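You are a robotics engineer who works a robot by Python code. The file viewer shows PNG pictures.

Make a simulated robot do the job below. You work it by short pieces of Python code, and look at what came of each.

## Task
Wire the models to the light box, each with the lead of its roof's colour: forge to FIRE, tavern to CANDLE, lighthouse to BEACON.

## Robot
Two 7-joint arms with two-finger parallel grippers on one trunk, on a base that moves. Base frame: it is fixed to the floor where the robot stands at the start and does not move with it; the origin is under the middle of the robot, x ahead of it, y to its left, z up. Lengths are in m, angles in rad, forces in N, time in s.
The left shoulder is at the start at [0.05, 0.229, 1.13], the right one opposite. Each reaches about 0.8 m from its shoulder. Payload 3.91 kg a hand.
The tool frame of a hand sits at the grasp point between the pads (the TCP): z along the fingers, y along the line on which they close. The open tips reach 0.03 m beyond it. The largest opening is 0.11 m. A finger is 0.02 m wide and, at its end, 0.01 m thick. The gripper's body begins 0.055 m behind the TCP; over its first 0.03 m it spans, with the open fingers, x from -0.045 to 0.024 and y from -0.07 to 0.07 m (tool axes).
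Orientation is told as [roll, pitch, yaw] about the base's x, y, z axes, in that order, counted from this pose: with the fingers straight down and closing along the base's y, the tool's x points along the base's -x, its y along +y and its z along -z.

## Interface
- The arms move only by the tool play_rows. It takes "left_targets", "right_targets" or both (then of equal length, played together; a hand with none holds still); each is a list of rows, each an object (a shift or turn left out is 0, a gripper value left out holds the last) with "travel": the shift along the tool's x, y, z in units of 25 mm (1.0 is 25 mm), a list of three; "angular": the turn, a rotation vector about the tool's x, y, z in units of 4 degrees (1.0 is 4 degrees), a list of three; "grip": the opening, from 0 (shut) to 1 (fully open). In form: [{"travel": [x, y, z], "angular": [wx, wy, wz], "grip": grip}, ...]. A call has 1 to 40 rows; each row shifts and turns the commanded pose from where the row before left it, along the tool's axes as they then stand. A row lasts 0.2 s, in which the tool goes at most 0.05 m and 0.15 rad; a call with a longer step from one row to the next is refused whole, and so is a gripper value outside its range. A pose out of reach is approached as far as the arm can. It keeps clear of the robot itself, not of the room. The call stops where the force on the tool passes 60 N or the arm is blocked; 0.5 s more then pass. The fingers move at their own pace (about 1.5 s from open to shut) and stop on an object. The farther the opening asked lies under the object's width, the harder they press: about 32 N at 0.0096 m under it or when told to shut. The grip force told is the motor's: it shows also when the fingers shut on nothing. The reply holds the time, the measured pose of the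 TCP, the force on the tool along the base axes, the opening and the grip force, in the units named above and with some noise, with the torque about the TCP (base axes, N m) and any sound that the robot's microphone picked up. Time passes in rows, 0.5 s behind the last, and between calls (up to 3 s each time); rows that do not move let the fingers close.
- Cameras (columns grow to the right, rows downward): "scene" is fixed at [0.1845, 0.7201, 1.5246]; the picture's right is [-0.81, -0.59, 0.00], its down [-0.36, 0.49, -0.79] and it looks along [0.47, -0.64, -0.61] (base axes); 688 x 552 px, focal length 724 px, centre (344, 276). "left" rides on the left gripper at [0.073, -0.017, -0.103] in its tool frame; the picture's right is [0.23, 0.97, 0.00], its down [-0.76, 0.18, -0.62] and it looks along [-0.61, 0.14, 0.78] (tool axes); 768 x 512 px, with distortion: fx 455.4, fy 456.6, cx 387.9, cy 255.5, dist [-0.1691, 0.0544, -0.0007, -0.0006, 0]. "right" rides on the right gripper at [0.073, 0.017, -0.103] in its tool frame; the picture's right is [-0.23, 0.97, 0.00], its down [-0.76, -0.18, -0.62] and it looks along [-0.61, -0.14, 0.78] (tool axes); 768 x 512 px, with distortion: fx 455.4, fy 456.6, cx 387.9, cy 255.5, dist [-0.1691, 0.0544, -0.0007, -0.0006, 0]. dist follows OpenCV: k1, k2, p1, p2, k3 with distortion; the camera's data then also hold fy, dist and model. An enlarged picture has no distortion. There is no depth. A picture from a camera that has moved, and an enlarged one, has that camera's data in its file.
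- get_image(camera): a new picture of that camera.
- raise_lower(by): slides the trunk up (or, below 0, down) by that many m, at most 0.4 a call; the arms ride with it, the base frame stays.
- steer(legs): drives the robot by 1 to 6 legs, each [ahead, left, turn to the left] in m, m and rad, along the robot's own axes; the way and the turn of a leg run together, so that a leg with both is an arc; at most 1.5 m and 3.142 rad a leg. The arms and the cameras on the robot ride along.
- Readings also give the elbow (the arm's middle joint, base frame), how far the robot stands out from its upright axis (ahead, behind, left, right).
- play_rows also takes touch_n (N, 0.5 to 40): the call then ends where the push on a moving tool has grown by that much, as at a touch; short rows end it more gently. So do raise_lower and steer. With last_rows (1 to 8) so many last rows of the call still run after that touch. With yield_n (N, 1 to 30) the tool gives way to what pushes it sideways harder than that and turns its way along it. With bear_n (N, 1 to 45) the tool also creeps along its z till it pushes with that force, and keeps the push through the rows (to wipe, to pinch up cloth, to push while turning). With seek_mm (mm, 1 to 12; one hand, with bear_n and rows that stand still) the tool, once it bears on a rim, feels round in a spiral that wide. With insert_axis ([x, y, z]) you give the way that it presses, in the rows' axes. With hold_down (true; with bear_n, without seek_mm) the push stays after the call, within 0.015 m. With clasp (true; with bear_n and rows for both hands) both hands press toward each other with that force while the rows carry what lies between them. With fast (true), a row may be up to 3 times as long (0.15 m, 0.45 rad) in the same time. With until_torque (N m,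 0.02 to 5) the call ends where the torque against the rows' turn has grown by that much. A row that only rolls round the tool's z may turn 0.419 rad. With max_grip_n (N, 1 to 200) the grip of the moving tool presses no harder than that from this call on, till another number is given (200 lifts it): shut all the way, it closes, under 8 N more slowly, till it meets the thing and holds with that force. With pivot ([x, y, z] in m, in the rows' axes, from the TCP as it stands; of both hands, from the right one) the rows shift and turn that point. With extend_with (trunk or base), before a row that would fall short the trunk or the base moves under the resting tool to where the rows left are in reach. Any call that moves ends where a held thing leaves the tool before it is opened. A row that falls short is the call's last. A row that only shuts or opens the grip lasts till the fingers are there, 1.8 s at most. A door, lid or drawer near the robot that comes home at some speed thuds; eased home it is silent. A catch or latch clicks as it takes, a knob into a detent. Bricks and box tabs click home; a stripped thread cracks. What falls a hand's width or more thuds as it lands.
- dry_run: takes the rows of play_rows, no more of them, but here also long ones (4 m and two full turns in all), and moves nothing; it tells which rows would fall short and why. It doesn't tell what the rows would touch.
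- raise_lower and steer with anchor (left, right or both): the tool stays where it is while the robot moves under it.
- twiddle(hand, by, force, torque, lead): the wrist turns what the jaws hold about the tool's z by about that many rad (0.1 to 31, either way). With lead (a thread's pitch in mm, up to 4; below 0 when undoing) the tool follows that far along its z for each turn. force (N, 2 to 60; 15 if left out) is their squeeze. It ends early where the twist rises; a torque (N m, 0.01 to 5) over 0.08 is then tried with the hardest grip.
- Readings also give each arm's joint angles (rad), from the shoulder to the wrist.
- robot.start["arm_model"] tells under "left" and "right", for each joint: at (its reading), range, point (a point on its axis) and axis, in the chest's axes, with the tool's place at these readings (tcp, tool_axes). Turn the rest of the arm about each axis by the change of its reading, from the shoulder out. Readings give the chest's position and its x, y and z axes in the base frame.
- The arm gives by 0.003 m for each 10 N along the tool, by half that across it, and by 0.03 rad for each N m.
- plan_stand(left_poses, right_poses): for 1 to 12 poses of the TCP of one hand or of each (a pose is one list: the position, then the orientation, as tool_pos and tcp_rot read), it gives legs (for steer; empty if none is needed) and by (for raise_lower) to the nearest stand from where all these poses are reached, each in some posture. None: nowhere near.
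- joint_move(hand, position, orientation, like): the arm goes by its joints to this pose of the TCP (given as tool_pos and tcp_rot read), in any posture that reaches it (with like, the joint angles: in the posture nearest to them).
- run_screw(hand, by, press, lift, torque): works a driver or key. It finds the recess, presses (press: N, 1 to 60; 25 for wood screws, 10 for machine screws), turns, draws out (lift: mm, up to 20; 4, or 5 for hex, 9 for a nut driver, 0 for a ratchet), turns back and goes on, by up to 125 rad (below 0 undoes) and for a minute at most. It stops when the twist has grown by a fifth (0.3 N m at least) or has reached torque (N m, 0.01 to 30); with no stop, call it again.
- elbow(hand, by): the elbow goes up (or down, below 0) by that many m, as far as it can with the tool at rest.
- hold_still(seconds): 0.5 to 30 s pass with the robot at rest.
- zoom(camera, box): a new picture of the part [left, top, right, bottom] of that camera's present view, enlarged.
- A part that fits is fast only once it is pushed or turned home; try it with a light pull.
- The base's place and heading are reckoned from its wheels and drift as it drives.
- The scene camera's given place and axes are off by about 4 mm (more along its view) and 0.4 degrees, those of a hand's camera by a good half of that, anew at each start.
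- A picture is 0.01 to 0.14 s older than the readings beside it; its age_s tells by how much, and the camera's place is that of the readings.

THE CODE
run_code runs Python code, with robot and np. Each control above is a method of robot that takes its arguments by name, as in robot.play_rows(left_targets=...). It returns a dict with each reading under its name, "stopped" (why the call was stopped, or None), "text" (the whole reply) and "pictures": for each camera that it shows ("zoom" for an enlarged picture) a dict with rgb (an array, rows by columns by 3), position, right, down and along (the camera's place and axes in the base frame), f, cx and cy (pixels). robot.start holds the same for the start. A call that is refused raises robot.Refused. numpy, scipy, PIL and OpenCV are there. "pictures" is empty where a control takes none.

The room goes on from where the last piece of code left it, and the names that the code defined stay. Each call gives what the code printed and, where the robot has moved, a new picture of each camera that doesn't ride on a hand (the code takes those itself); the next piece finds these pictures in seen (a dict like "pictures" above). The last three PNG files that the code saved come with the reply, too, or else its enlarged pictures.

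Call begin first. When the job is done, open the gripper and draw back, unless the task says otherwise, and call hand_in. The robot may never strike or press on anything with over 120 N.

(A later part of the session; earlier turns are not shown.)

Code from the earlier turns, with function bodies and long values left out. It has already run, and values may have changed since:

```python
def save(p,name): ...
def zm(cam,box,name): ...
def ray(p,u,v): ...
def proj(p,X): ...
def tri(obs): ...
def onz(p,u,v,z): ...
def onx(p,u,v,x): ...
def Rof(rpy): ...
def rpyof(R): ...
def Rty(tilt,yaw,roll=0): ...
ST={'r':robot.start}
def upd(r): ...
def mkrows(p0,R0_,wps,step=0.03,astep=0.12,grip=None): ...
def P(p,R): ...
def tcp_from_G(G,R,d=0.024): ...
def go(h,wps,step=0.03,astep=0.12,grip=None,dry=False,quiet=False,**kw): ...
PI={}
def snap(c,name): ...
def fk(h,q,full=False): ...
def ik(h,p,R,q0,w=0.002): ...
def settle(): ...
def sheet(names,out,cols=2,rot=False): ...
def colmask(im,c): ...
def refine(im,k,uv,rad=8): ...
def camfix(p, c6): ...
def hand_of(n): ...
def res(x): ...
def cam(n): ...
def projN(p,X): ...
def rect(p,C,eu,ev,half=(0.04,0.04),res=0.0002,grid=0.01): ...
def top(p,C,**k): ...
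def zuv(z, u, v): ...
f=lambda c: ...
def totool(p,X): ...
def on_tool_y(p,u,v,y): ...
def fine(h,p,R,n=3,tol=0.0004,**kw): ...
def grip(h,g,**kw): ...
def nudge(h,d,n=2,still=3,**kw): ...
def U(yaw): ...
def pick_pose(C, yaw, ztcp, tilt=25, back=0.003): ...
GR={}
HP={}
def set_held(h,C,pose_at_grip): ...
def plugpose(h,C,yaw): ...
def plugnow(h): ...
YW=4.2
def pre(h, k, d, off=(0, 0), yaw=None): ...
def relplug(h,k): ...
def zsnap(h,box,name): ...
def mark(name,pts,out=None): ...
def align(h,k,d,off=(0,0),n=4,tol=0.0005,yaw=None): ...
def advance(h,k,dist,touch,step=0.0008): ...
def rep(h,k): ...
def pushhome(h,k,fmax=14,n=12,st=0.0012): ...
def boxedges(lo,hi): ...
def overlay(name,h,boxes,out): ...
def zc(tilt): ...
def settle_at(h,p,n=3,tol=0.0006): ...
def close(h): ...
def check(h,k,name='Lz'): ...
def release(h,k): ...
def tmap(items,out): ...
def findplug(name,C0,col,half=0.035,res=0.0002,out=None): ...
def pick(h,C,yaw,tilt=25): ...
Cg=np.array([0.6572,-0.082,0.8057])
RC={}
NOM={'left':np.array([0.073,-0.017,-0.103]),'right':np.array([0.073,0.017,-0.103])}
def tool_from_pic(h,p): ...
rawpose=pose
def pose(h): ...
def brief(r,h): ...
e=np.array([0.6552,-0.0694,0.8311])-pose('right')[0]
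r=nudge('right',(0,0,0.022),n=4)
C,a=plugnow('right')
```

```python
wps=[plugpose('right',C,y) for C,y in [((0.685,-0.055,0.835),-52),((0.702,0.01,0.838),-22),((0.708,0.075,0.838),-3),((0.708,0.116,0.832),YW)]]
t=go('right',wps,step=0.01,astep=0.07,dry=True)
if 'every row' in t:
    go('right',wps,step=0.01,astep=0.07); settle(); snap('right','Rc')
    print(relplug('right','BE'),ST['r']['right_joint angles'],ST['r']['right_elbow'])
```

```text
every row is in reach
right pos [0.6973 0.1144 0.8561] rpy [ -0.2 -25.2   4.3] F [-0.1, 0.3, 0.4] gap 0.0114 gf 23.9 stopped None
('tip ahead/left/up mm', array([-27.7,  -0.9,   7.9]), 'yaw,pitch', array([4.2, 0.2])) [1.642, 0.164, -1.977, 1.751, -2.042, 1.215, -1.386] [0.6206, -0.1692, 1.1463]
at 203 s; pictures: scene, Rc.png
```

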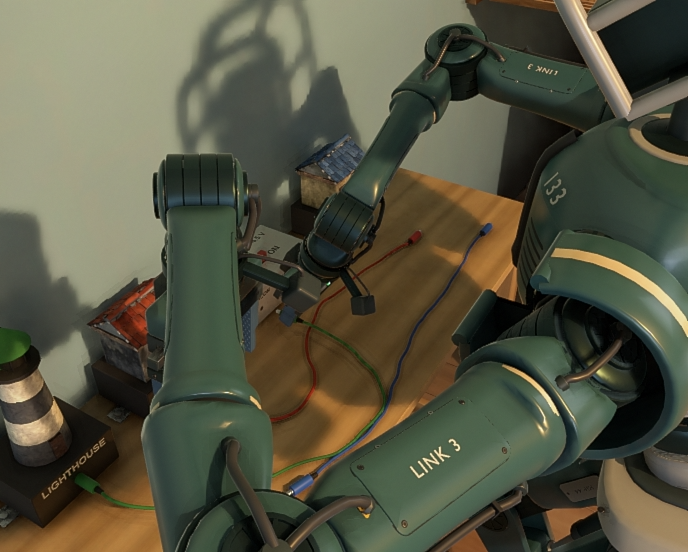

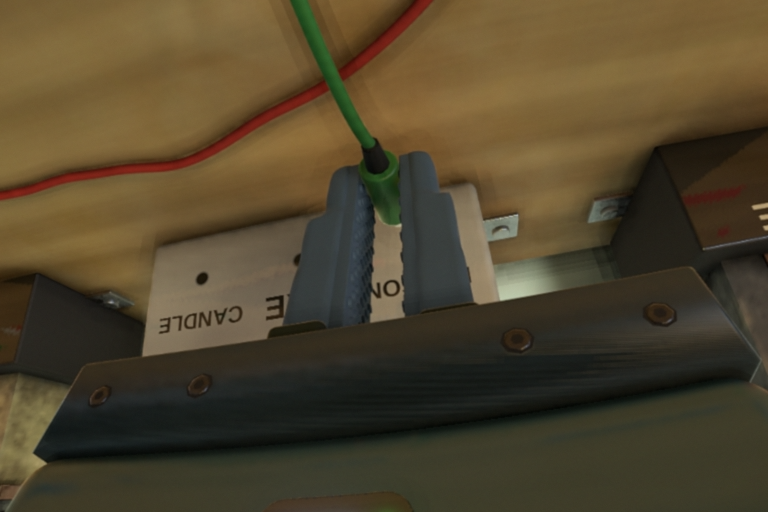

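```python
align('right','BE',0.008)
check('right','BE','Rz')
```

```text
('tip ahead/left/up mm', array([-8.4,  0.2,  0.8]), 'yaw,pitch', array([4.2, 0.1])) [0.2402, 0.0634, 1.1322]
('tip ahead/left/up mm', array([-8.3,  0.1,  0.9]), 'yaw,pitch', array([4.2, 0.1])) [0.2402, 0.0634, 1.1322]
('tip ahead/left/up mm', array([-8. ,  0. ,  0.1]), 'yaw,pitch', array([4.3, 0.3])) [0.2402, 0.0634, 1.1322]
at 207 s; pictures: scene, Rz.png
```

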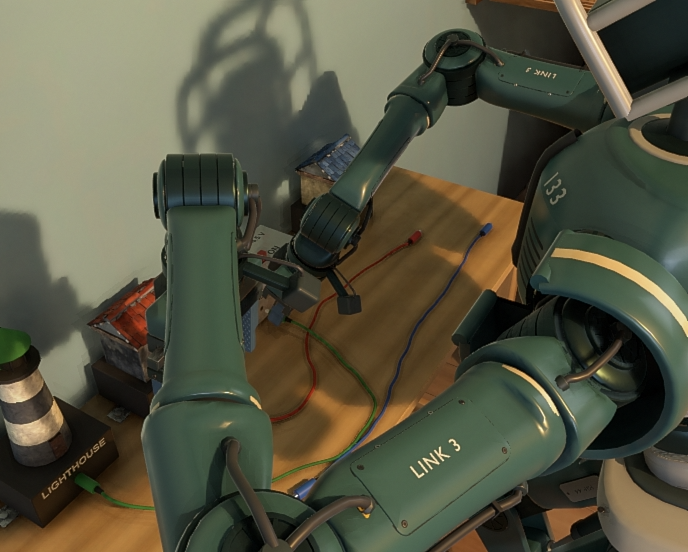

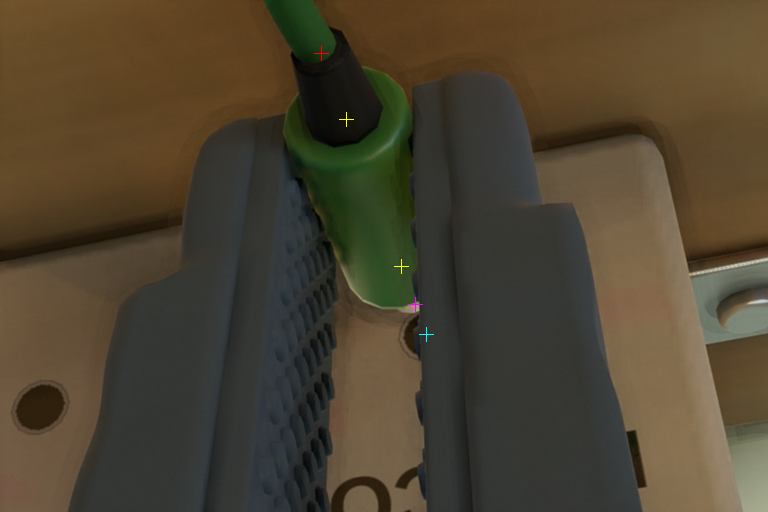

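```python
r=advance('right','BE',0.013,4)
d=relplug('right','BE')[1]
if d[0]>1.2: pushhome('right','BE',n=16)
check('right','BE','Rz')
```

```text
('tip ahead/left/up mm', array([ 2. , -0.7,  1.9]), 'yaw,pitch', array([4.5, 0. ])) F ahead/left/up [-0.7  1.  -0.7] stopped in row 15 (right hand): the force on the tool changed by as much as was asked; the commanded pose now lies on the row's line, as far along as the tool got
[1.2 0.8 0.8] [4.7 0.1] F [-3.2  2.1  1.9] T [0.05, 0.0, 0.03] None []
[3.5 0.4 1.3] [ 4.7 -0.1] F [-4.   1.   0.9] T [0.03, 0.03, 0.02] None []
[4.  0.2 1.6] [ 4.4 -0.2] F [-6.4 -0.5  0.9] T [-0.03, 0.09, -0.05] None []
[ 3.5 -0.1  1. ] [ 4.5 -0.1] F [-5.4  0.1  1.2] T [0.02, 0.11, 0.01] None []
[4.1 0.2 0.8] [ 4.6 -0.2] F [-7.2  1.   1.7] T [0.03, 0.14, 0.06] None []
[ 5.5 -0.3  1.1] [ 4.5 -0.4] F [-9.4 -0.5  1.6] T [-0.04, 0.2, -0.05] None []
[ 5.7 -0.3  0.7] [ 4.6 -0.4] F [-10.6  -0.    1.8] T [-0.04, 0.21, -0.01] None []
[5.6 1.2 0. ] [ 4.6 -0.6] F [-9.9  0.1  1.4] T [-0.07, 0.25, 0.02] None []
[ 8.4 -1.2 -0.3] [ 4.5 -0.5] F [-10.   -0.1   2.5] T [-0.07, 0.21, -0.01] None ['heard: snap']
[ 7.3 -0.1  0.4] [ 4.4 -0.4] F [-9.6 -1.4  1. ] T [-0.07, 0.16, -0.03] None []
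[8.7 0.9 0.1] [ 4.4 -0.6] F [-10.6  -1.2   2.1] T [-0.04, 0.21, -0.03] None []
[ 9.1 -0.8  1.5] [ 4.5 -0.8] F [-13.5  -1.8   2.8] T [-0.07, 0.36, -0.06] None []
[10.4  0.2 -0. ] [ 4.4 -0.8] F [-14.7  -3.2   2.6] T [-0.1, 0.35, -0.05] None []
at 225 s; pictures: scene, Rz.png
```

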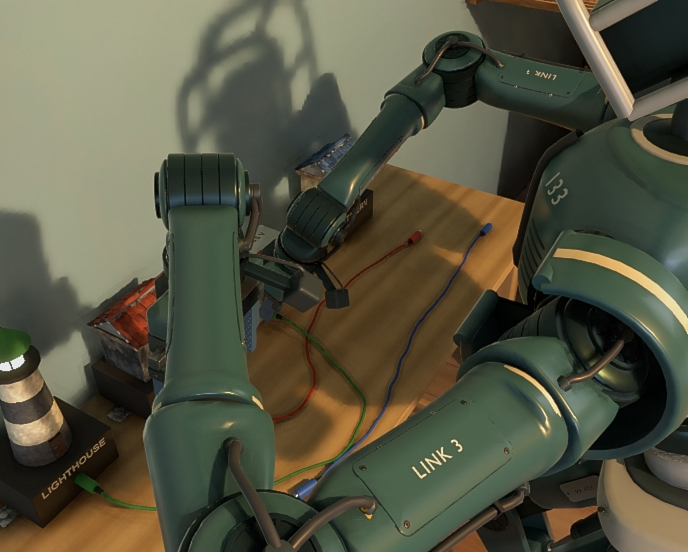

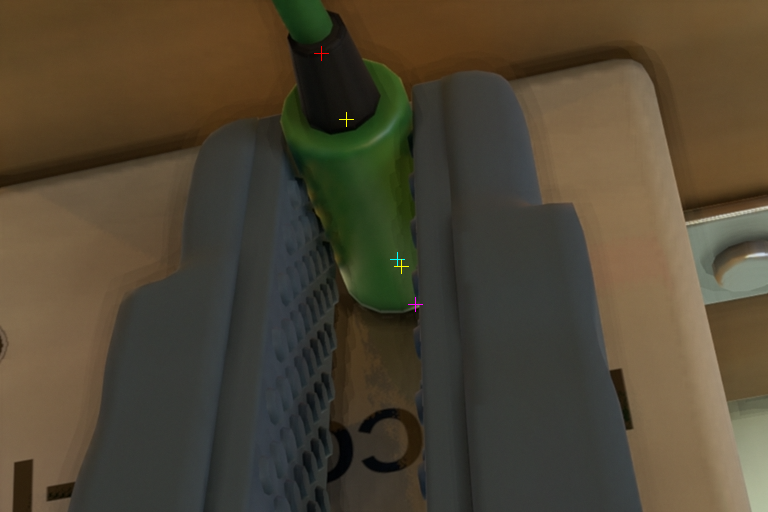

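```python
release('right','BE')
p,R=pose('right')
go('right',[(p+[-0.04,-0.02,0.05],R)])
go('right',[((0.58,-0.05,1.05),Rty(-15,0))],grip=1.0);settle();snap('right','Ra')
go('left',[((0.52,0.28,1.05),Rty(-15,10))]);settle();snap('left','La')
tmap(['La','Ra'],'s2.png')
```

```text
[11.   0.3  1. ] [ 4.5 -0.5] F [-9.1 -0.7  1.2] T [-0.01, 0.18, -0.06] None []
[9.5 0.3 0.8] [ 4.6 -0.5] F [-7.5  1.4  0.7] T [-0.02, 0.18, -0.01] None []
[11.   0.1  0. ] [ 4.6 -0.1] F [-5.5  0.4  1. ] T [0.0, 0.15, -0.01] None []
[ 9.  -1.3 -0.6] [ 4.5 -0. ] F [-3.   0.5  0.7] T [0.01, 0.07, 0.03] None []
right pos [0.7358 0.1174 0.8486] rpy [  0.3 -25.3   4.3] F [-0.1, 0.6, 0.5] gap 0.0255 gf 0.1 stopped None
right pos [0.7155 0.1165 0.8845] rpy [  0.2 -25.3   4.4] F [0.4, 0.5, 0.1] gap 0.0255 gf 0.1 stopped None
right pos [0.6764 0.0965 0.9328] rpy [  0.1 -25.3   4.4] F [0.2, 0.5, -0.1] gap 0.0255 gf 0.0 stopped None
right pos [ 0.5782 -0.0505  1.0514] rpy [-0.  15.  -0.1] F [0.1, 1.0, 0.0] gap 0.1096 gf 0.0 stopped None
left pos [0.5179 0.2809 1.0531] rpy [-0.1 15.1 10.1] F [-0.6, 0.0, -0.4] gap 0.1094 gf 0.1 stopped None
at 238 s; pictures: scene, Ra.png, La.png, s2.png
```

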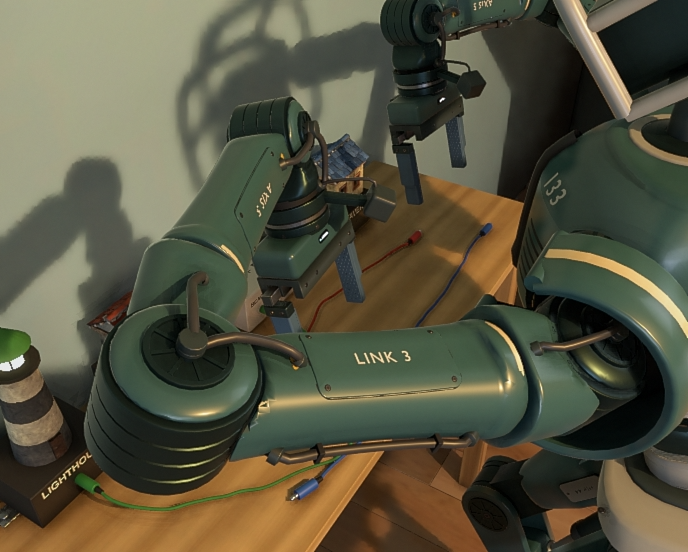

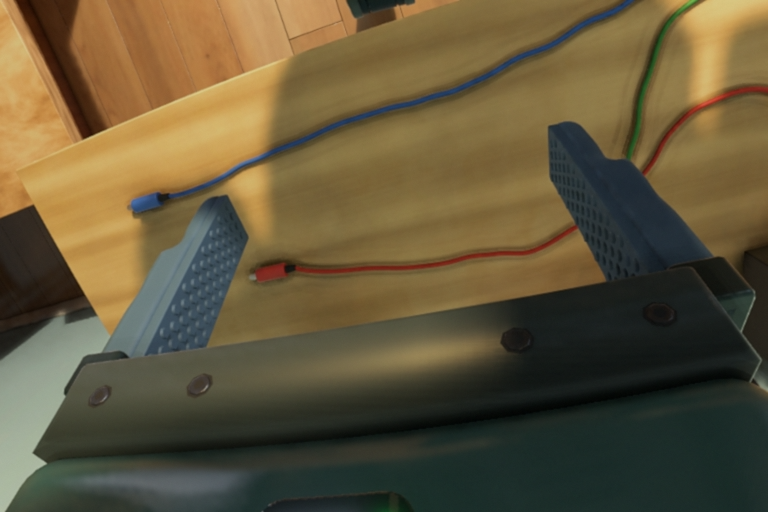

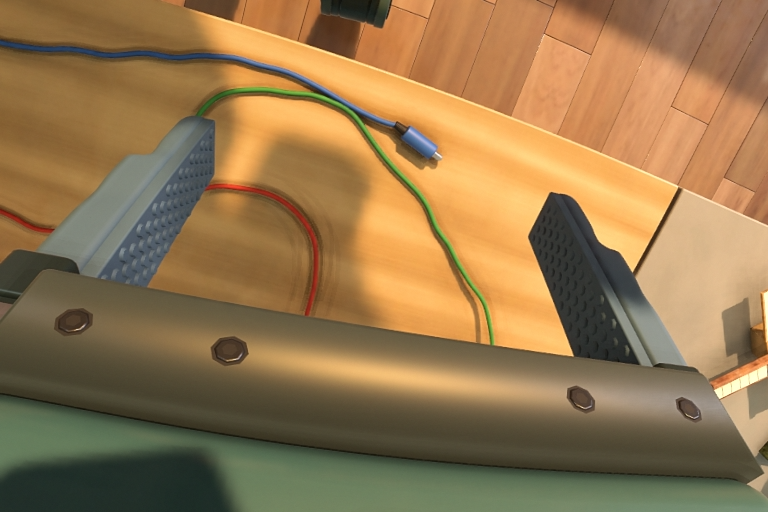

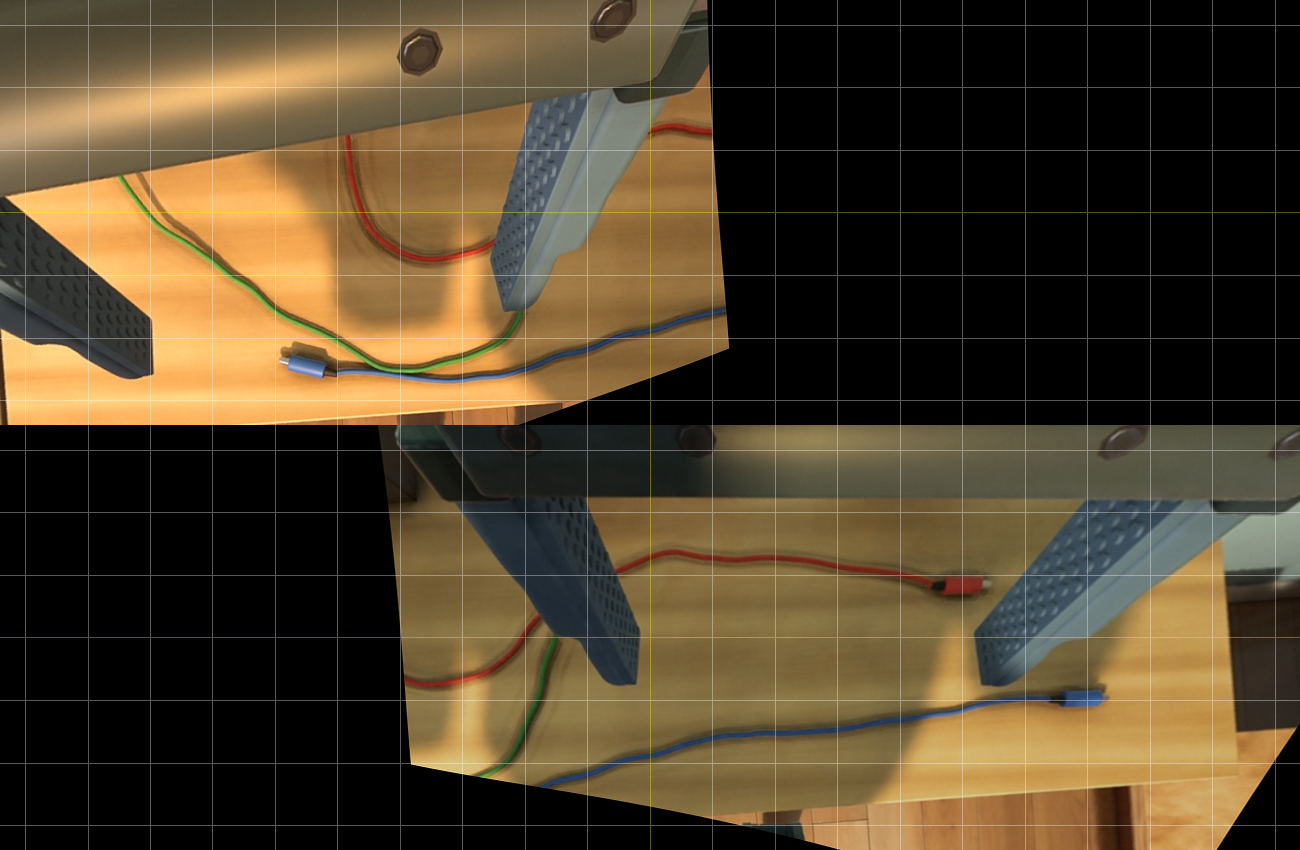

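```python
Cb,yb=findplug('La',(0.516,0.324),'b')
yb=yb if yb>0 else yb+180
Cr,yr=findplug('Ra',(0.681,-0.2),'r')
go('right',[((0.62,-0.16,1.02),Rty(5,-30))])
p,R=pick_pose(Cb,yb,zc(25)+0.035,tilt=25,back=0.002)
wps=[(p+[0.01,0,0.08],R),(p,R)]
t=go('left',wps+[(p-[0,0,0.035],R)],dry=True)
if 'every row' in t:
    go('left',wps,grip=0.22);settle();snap('left','Lp');print(ST['r']['left_joint angles'],ST['r']['left_elbow'])
    Cb2,yb2=findplug('Lp',Cb,'b',out='s1.png')
```

```text
plug [0.5169 0.3247 0.8057] yaw -103.7 76.3 size 0.0286 0.0118
plug [ 0.6809 -0.1992  0.8057] yaw 91.5 -88.5 size 0.0302 0.0136
right pos [ 0.6193 -0.1608  1.0201] rpy [ -0.   -4.9 -29.8] F [-0.1, 0.3, 0.2] gap 0.1096 gf 0.0 stopped None
every row is in reach
left pos [0.5144 0.31   0.8642] rpy [  0.2 -25.1  75.9] F [-0.1, 0.1, 0.0] gap 0.0239 gf 0.0 stopped None
[1.805, 0.684, -2.229, 2.426, -1.908, 1.539, -0.14] [0.5041, 0.4999, 1.1779]
plug [0.5184 0.3269 0.8057] yaw -103.4 76.6 size 0.0317 0.012
at 244 s; pictures: scene, Lp.png, s1.png
```

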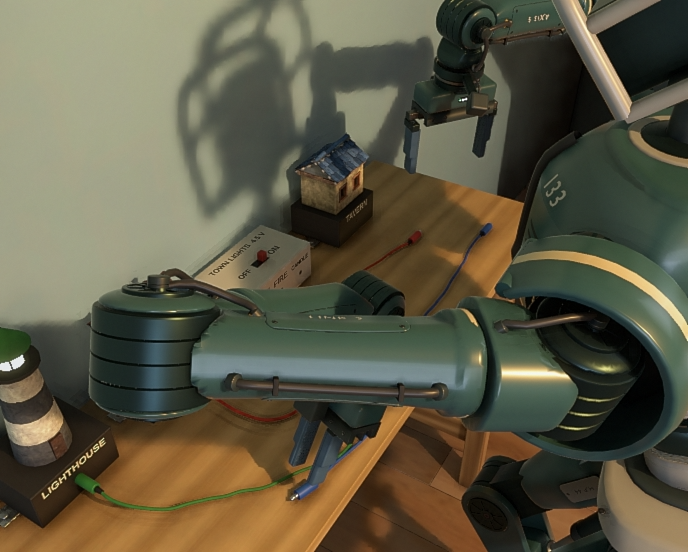

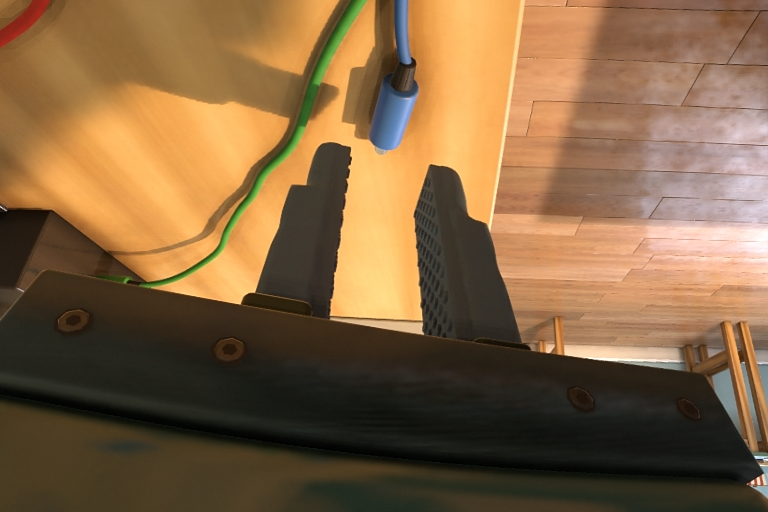

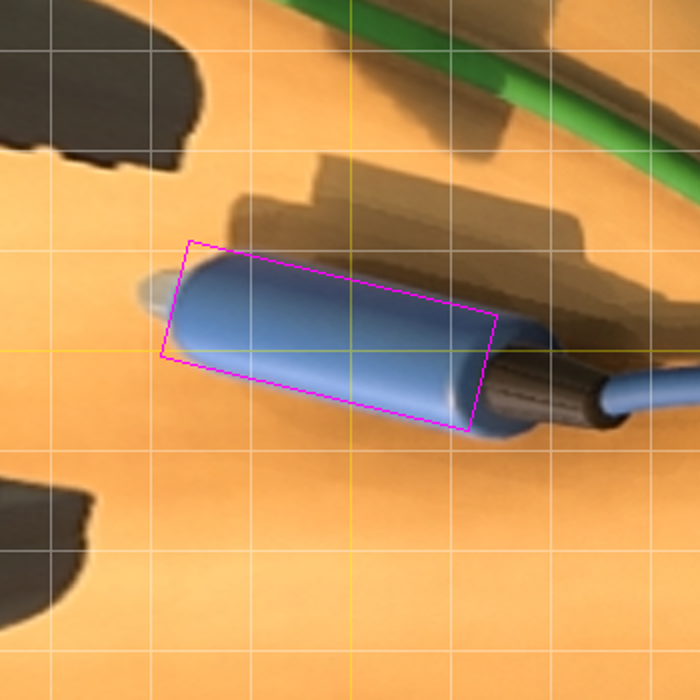

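```python
Cb=np.array([0.5174,0.3231,0.8057])
ok=pick('left',Cb,76.5)
```

```text
left pos [0.5144 0.3132 0.8337] rpy [ -0.1 -24.8  76.4] F [-0.4, 0.1, -0.1] gap 0.0239 gf 0.2 stopped None
left pos [0.5147 0.31   0.8319] rpy [ -0.  -24.8  76.5] F [-0.4, 0.4, 0.5] gap 0.0239 gf 0.2 stopped None
aim [0.5144 0.3107 0.8315]
at 249 s; pictures: scene, Lp.png, s1.png
```

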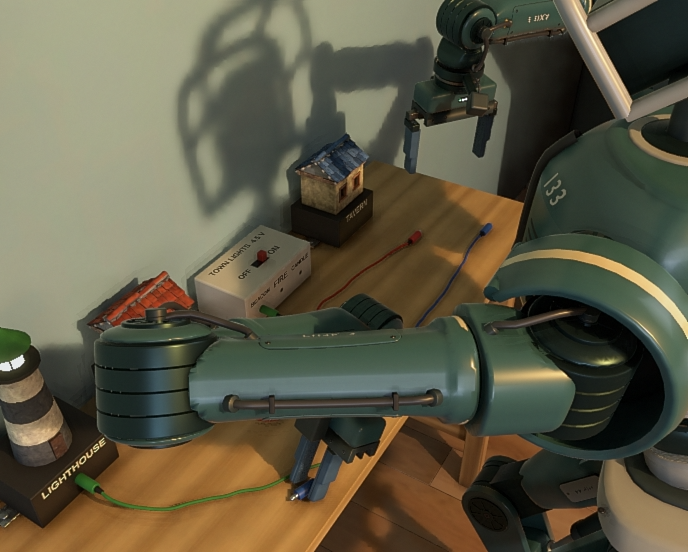

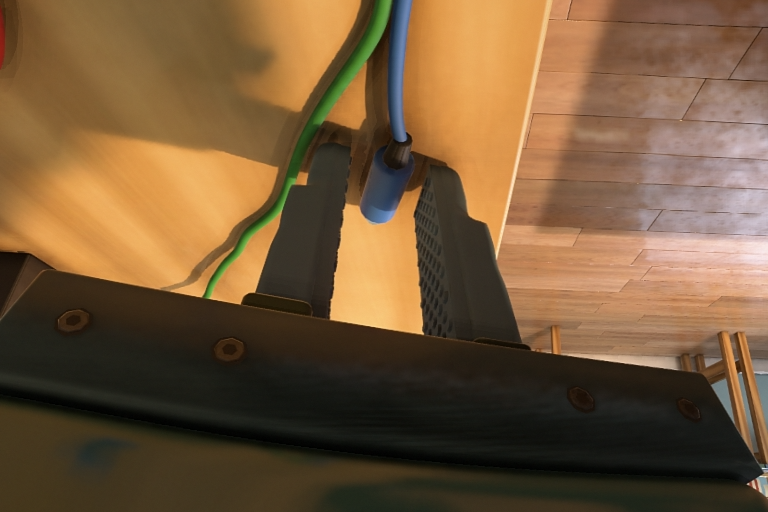

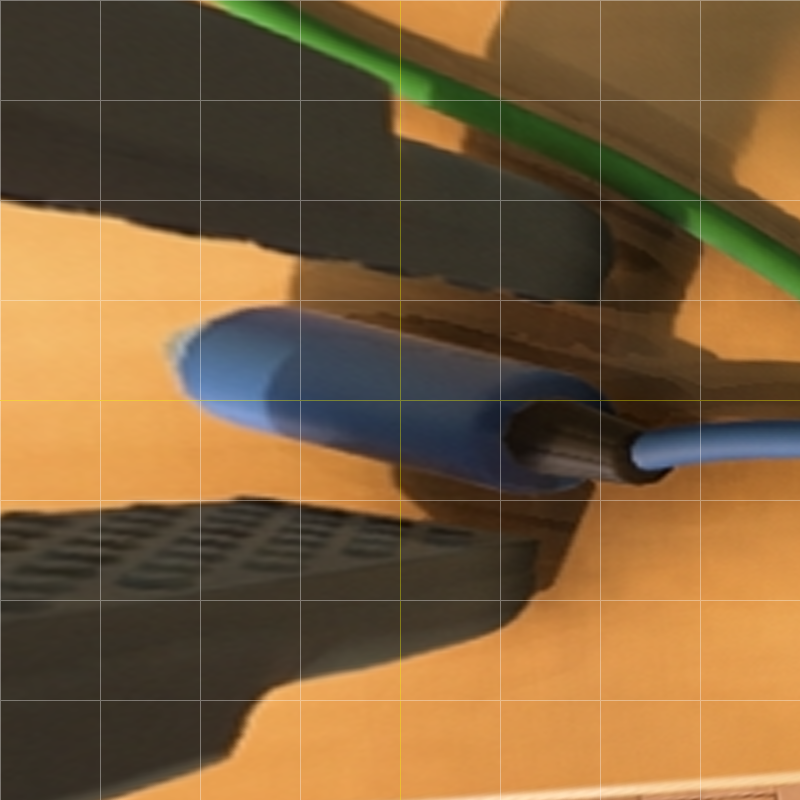

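```python
r=nudge('left',(0,0,-0.0005));brief(r,'left')
close('left');set_held('left',Cb,GR['left'])
r=nudge('left',(0,0,0.025),n=4);brief(r,'left')
if 0.009<r['left_finger_gap']<0.014:
    go('left',[plugpose('left',(0.53,0.315,0.88),78),plugpose('left',(0.56,0.30,0.93),80)],step=0.01)
settle();zsnap('left',[290,130,490,290],'Lz')
C,a=plugnow('left')
mark('Lz',[(C+a*0.023,(255,0,255)),(C+a*0.014,(255,255,0)),(C-a*0.014,(255,255,0)),(C-a*0.024,(255,0,0))])
yr=yr if yr<0 else yr-180
p,R=pick_pose(Cr,yr,zc(25)+0.035,tilt=25,back=0.002)
wps=[(p+[-0.01,0,0.08],R),(p,R)]
t=go('right',wps,dry=True)
if 'every row' in t:
    go('right',wps,grip=0.27);settle();snap('right','Rp');print(ST['r']['right_joint angles'],ST['r']['right_elbow'])
    Cr2,yr2=findplug('Rp',Cr,'r',out='s1.png')
```

```text
left pos [0.5138 0.3105 0.8311] rpy [ -0.1 -24.9  76.4] F [0.0, -0.4, 0.6] gap 0.0239 gf 0.0 stopped None
left pos [0.5138 0.3115 0.8308] rpy [ -0.2 -24.8  76.7] F [-0.2, 0.2, -0.1] gap 0.0118 gf 23.8 stopped None
{'c': array([-0.0004,  0.    ,  0.0279]), 'a': array([-0.9075,  0.    ,  0.4201]), 'tilt': np.float64(24.840945321841946)}
left pos [0.5156 0.3101 0.8565] rpy [ -0.1 -24.8  76.8] F [0.9, -0.2, 0.0] gap 0.0118 gf 23.5 stopped None
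left pos [0.5586 0.2882 0.9554] rpy [  0.1 -24.9  80. ] F [0.2, -0.8, -0.1] gap 0.0118 gf 23.8 stopped None
every row is in reach
right pos [ 0.6783 -0.1862  0.8664] rpy [  0.2 -25.1 -88.7] F [0.6, -0.3, 0.8] gap 0.0297 gf 0.0 stopped None
[1.684, 0.815, -2.026, 1.911, -1.798, 1.597, -0.389] [0.5519, -0.3529, 1.1498]
plug [ 0.6825 -0.2048  0.8057] yaw 91.9 -88.1 size 0.032 0.0129
at 261 s; pictures: scene, Lz.png, Rp.png, s1.png
```

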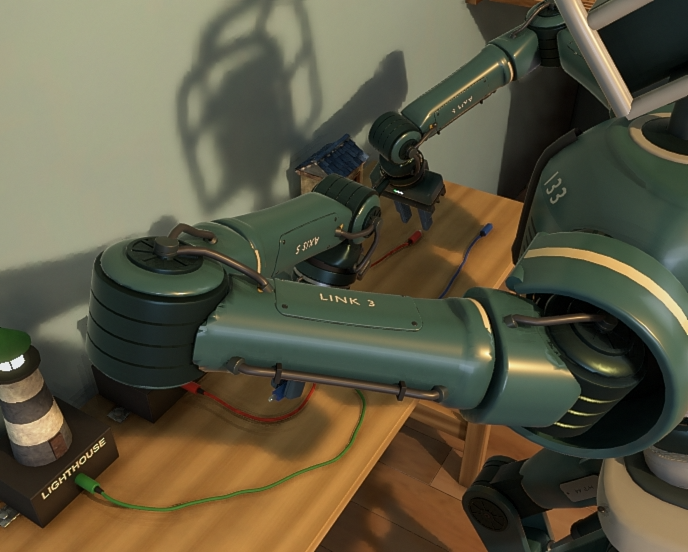

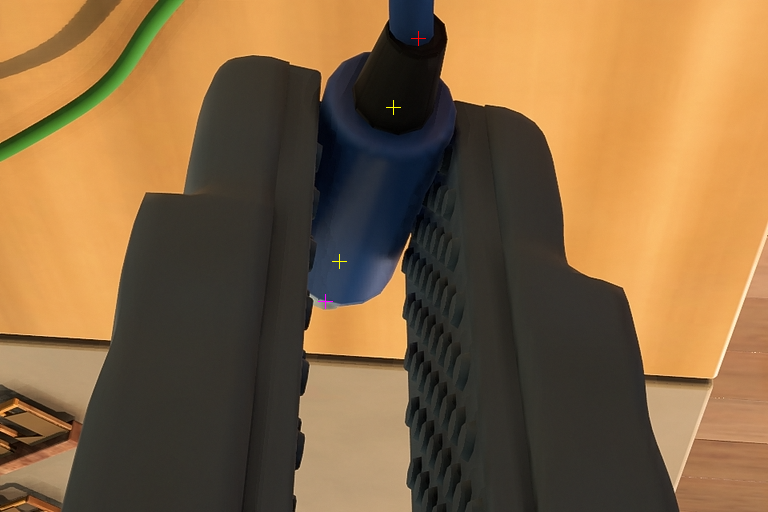

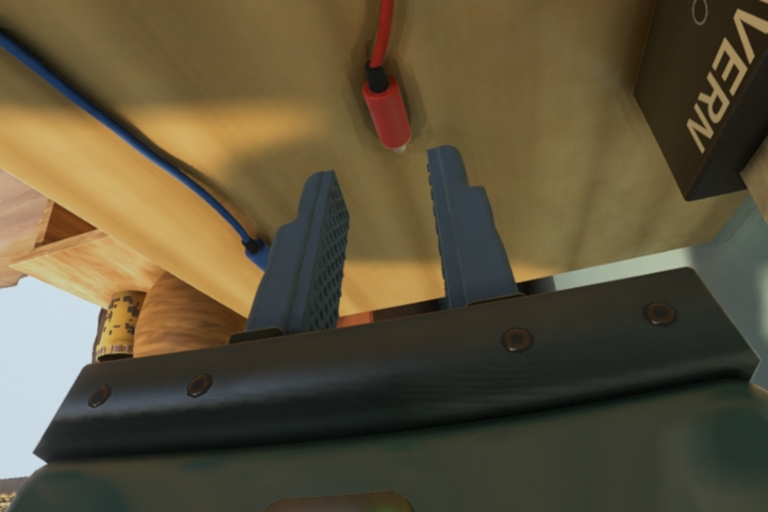

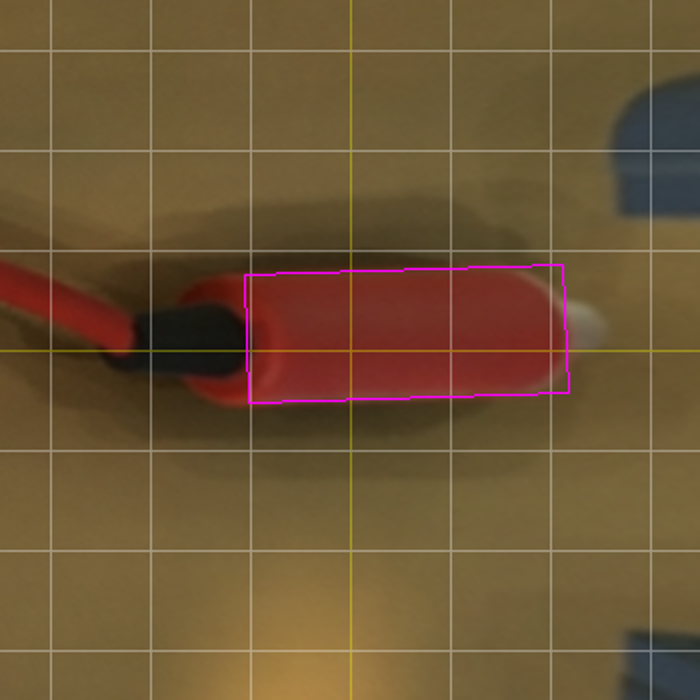

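```python
Cr=np.array([0.6822,-0.2012,0.8057])
ok=pick('right',Cr,-88.2)
```

```text
right pos [ 0.6834 -0.1872  0.8332] rpy [  0.1 -25.1 -88.3] F [-0.1, -0.3, -0.8] gap 0.0297 gf 0.0 stopped None
right pos [ 0.6825 -0.1881  0.8299] rpy [ -0.1 -25.  -88.3] F [-0.4, 0.1, -0.3] gap 0.0297 gf 0.0 stopped None
aim [ 0.6818 -0.1885  0.8315]
at 266 s; pictures: scene, Rp.png, s1.png
```

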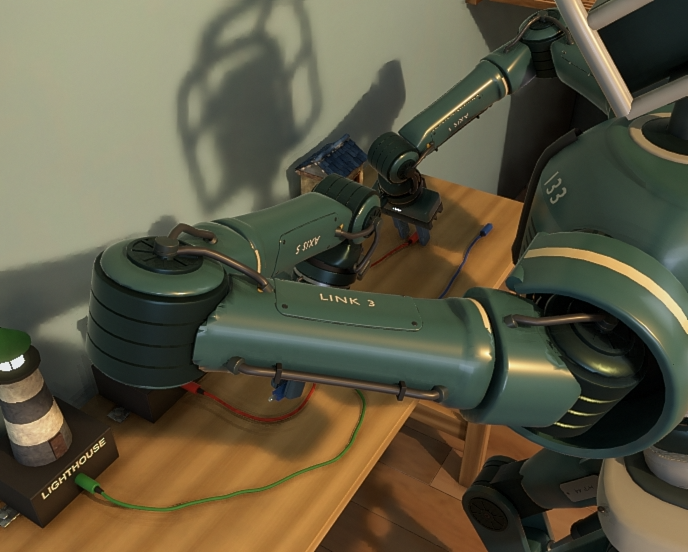

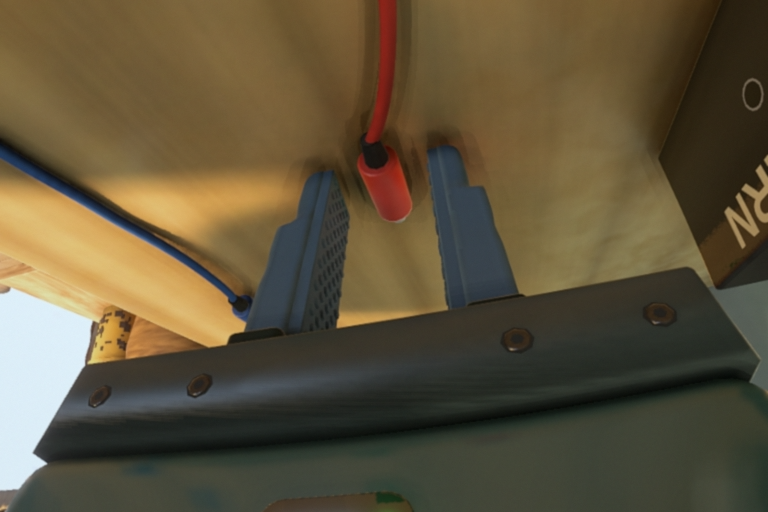

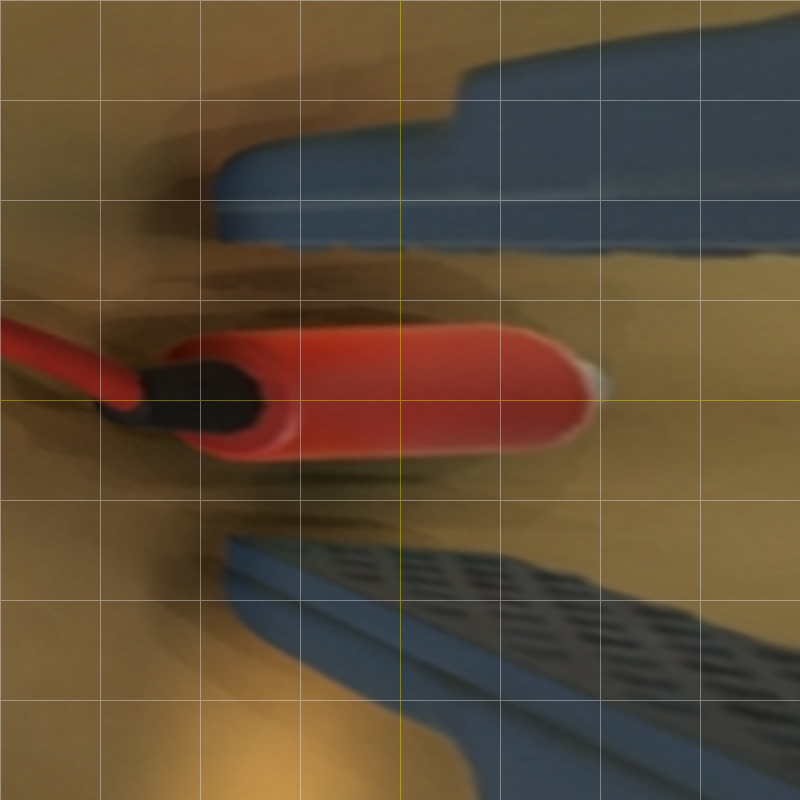

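```python
def campose(h): return tool_from_pic(h,robot.get_image(camera=h)['pictures'][h])
def pose(h):
    a,A=campose(h);b,B=rawpose(h)
    return (a+b)/2,A
print(rawpose('right')[0],campose('right')[0])
def sink(h,n=4):
    for i in range(n):
        r=nudge(h,(0,0,-0.0006),still=4);brief(r,h)
        if r[h+'_wrist_force'][2]>1.0 or pose(h)[0][2]<zc(25)-0.0003: break
sink('right')
close('right');set_held('right',Cr,GR['right'])
r=nudge('right',(0,0,0.024),n=4);brief(r,'right')
def held_check(h):
    n=h[0].upper()+'z';zsnap(h,[290,130,490,290],n)
    t,R=tool_from_pic(h,robot.get_image(camera=h)['pictures'][h]);C=t+R@HP[h]['c'];a=R@HP[h]['a']
    mark(n,[(C+a*0.023,(255,0,255)),(C+a*0.014,(255,255,0)),(C-a*0.014,(255,255,0)),(C-a*0.024,(0,255,255))])
held_check('right')
```

```text
[ 0.6846 -0.1882  0.8319] [ 0.6825 -0.1881  0.8299]
right pos [ 0.6828 -0.1882  0.8308] rpy [  0.1 -25.1 -88.3] F [0.9, -1.4, 1.0] gap 0.0296 gf 0.0 stopped None
right pos [ 0.6828 -0.1882  0.8308] rpy [  0.1 -25.1 -88.2] F [-0.1, -1.3, 2.8] gap 0.0297 gf 0.0 stopped None
right pos [ 0.683  -0.1883  0.8308] rpy [  0.  -25.1 -88.1] F [-0.4, 0.3, 2.6] gap 0.0118 gf 23.6 stopped None
{'c': array([-0.001 ,  0.    ,  0.0282]), 'a': array([-0.9059,  0.    ,  0.4236]), 'tilt': np.float64(25.05927767308223)}
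right pos [ 0.6829 -0.188   0.8532] rpy [ -0.1 -25.2 -88. ] F [0.0, -0.3, 0.2] gap 0.0118 gf 23.3 stopped None
at 273 s; pictures: scene, Rz.png
```

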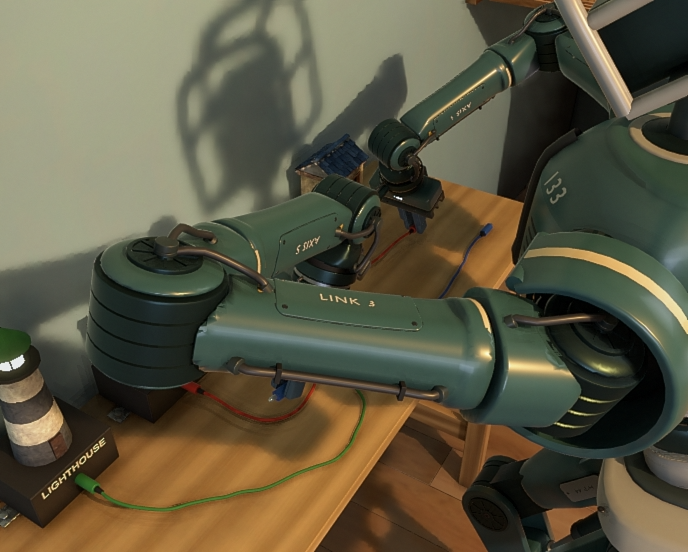

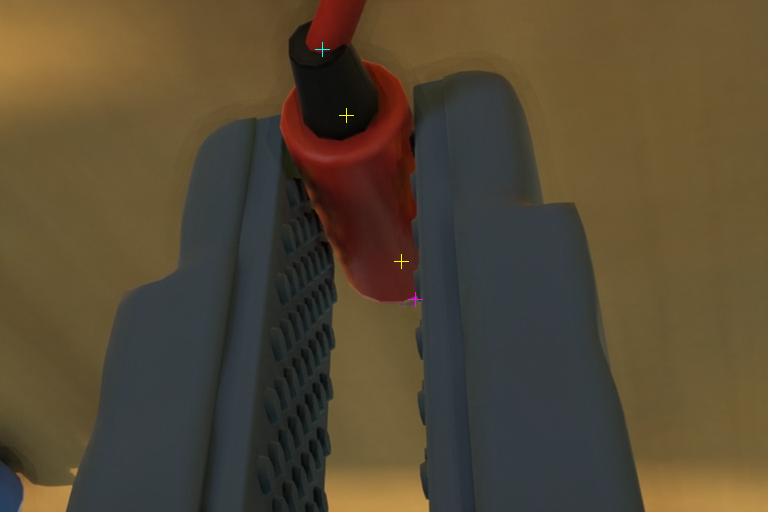

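```python
go('left',[plugpose('left',(0.555,0.325,0.935),80)],step=0.01)
wps=[plugpose('right',C,y) for C,y in [((0.70,-0.16,0.835),-55),((0.715,-0.08,0.838),-20),((0.717,0.0,0.838),0),((0.715,0.064,0.832),YW)]]
t=go('right',wps,step=0.01,astep=0.07,dry=True)
if 'every row' in t:
    go('right',wps,step=0.01,astep=0.07); settle(); snap('right','Rc')
    print(relplug('right','FI'),ST['r']['right_joint angles'],ST['r']['right_elbow'])
    held_check('right')
```

```text
left pos [0.5512 0.3139 0.9587] rpy [  0.1 -24.9  80. ] F [1.2, -0.1, -1.0] gap 0.0118 gf 23.5 stopped None
every row is in reach
right pos [0.704  0.063  0.8581] rpy [  0.3 -24.8   3.5] F [-1.4, 0.7, -0.6] gap 0.0118 gf 23.8 stopped None
('tip ahead/left/up mm', array([-24.1,  -0.9,   8.6]), 'yaw,pitch', array([ 3.7, -0.2])) [1.649, 0.33, -2.004, 1.861, -2.089, 1.183, -1.41] [0.6168, -0.2183, 1.1521]
at 281 s; pictures: scene, Rc.png, Rz.png
```

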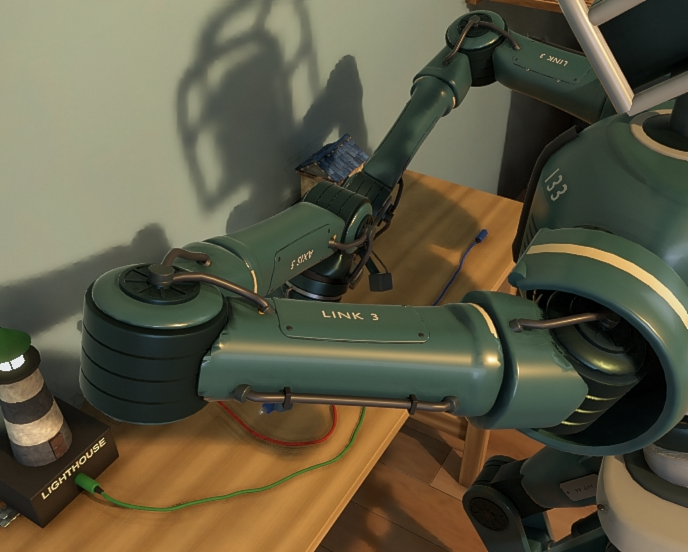

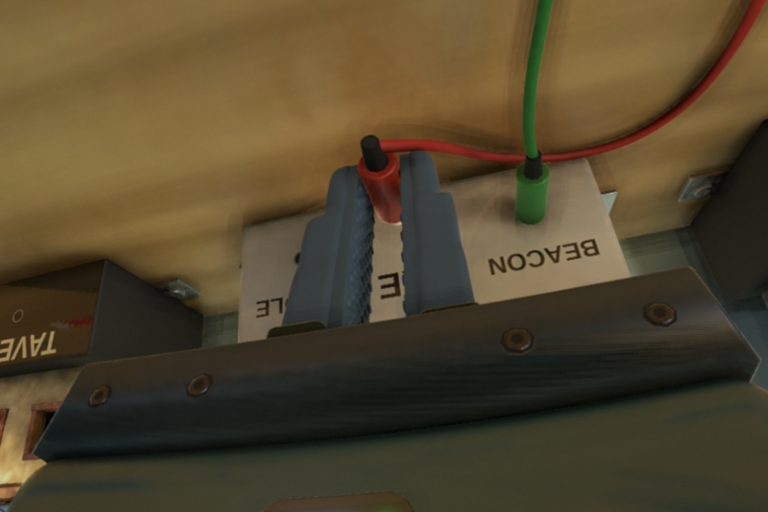

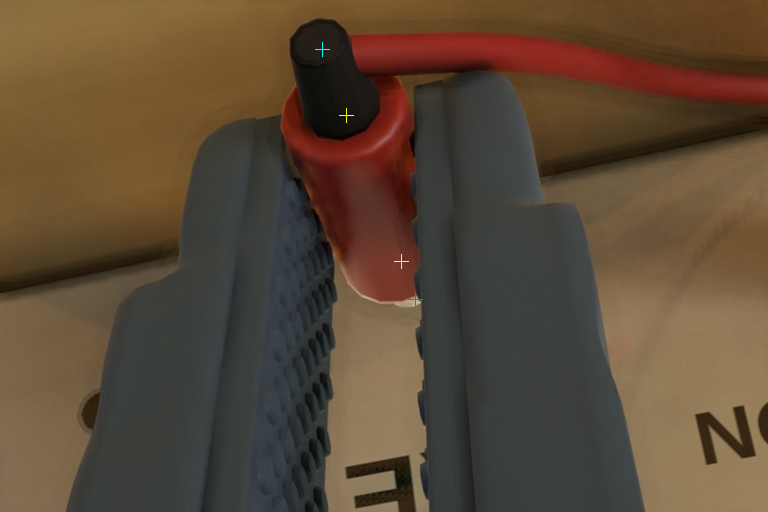

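```python
wps=[plugpose('right',C,y) for C,y in [((0.69,0.02,0.835),-10),((0.65,-0.08,0.833),-45),((0.625,-0.17,0.83),-70),((0.622,-0.225,0.83),-75)]]
t=go('right',wps,step=0.01,astep=0.07,dry=True)
if 'every row' in t:
    go('right',wps,step=0.01,astep=0.07); settle(); snap('right','Rc')
```

```text
every row is in reach
right pos [ 0.619  -0.2136  0.8556] rpy [ -0.  -25.2 -74.8] F [0.8, 0.2, 0.5] gap 0.0117 gf 23.1 stopped None
at 288 s; pictures: scene, Rc.png
```

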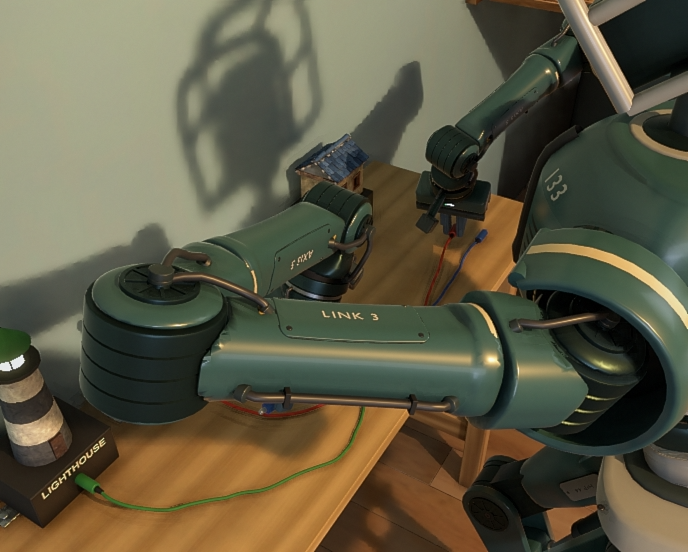

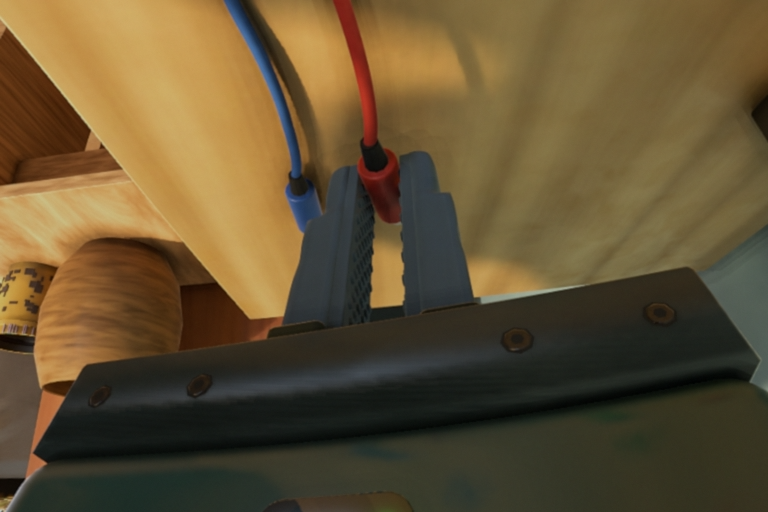

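```python
wps=[plugpose('right',C,y) for C,y in [((0.68,-0.205,0.83),-58),((0.722,-0.15,0.83),-32),((0.725,-0.06,0.832),-10)]]
t=go('right',wps,step=0.008,astep=0.07,dry=True)
if 'every row' in t:
    go('right',wps,step=0.008,astep=0.07); settle(); snap('right','Rc')
```

```text
every row is in reach
right pos [ 0.7134 -0.0558  0.8571] rpy [  0.1 -25.2  -9.8] F [0.1, -0.6, -0.1] gap 0.0117 gf 23.1 stopped None
at 295 s; pictures: scene, Rc.png
```

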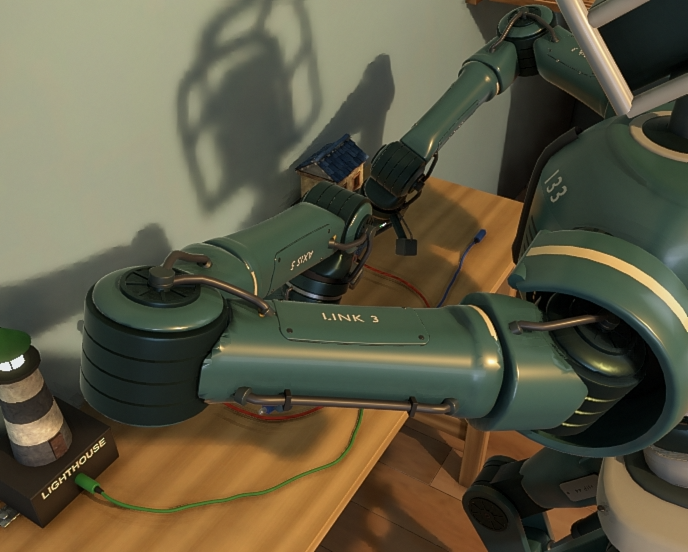

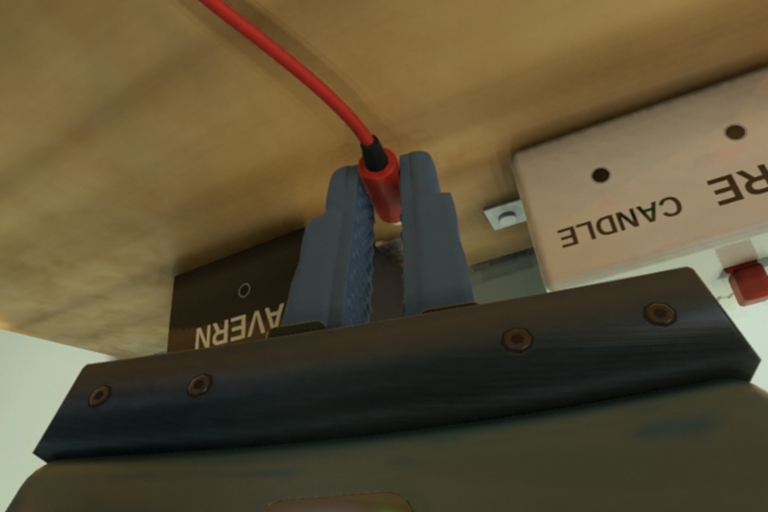

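```python
wps=[plugpose('right',C,y) for C,y in [((0.72,0.01,0.834),0),((0.718,0.064,0.83),YW)]]
go('right',wps,step=0.007,astep=0.07); settle(); snap('right','Rc')
align('right','FI',0.008,tol=0.0007)
check('right','FI','Rz')
```

```text
right pos [0.7061 0.0608 0.856 ] rpy [ -0.2 -24.9   4.1] F [0.8, -0.1, -0.4] gap 0.0117 gf 23.3 stopped None
('tip ahead/left/up mm', array([-7.9,  1.5, -0.1]), 'yaw,pitch', array([ 4. , -0.2])) [0.2404, 0.0627, 1.1351]
('tip ahead/left/up mm', array([-7.6, -0. , -0.1]), 'yaw,pitch', array([ 4.1, -0.1])) [0.2404, 0.0627, 1.1351]
at 301 s; pictures: scene, Rc.png, Rz.png
```

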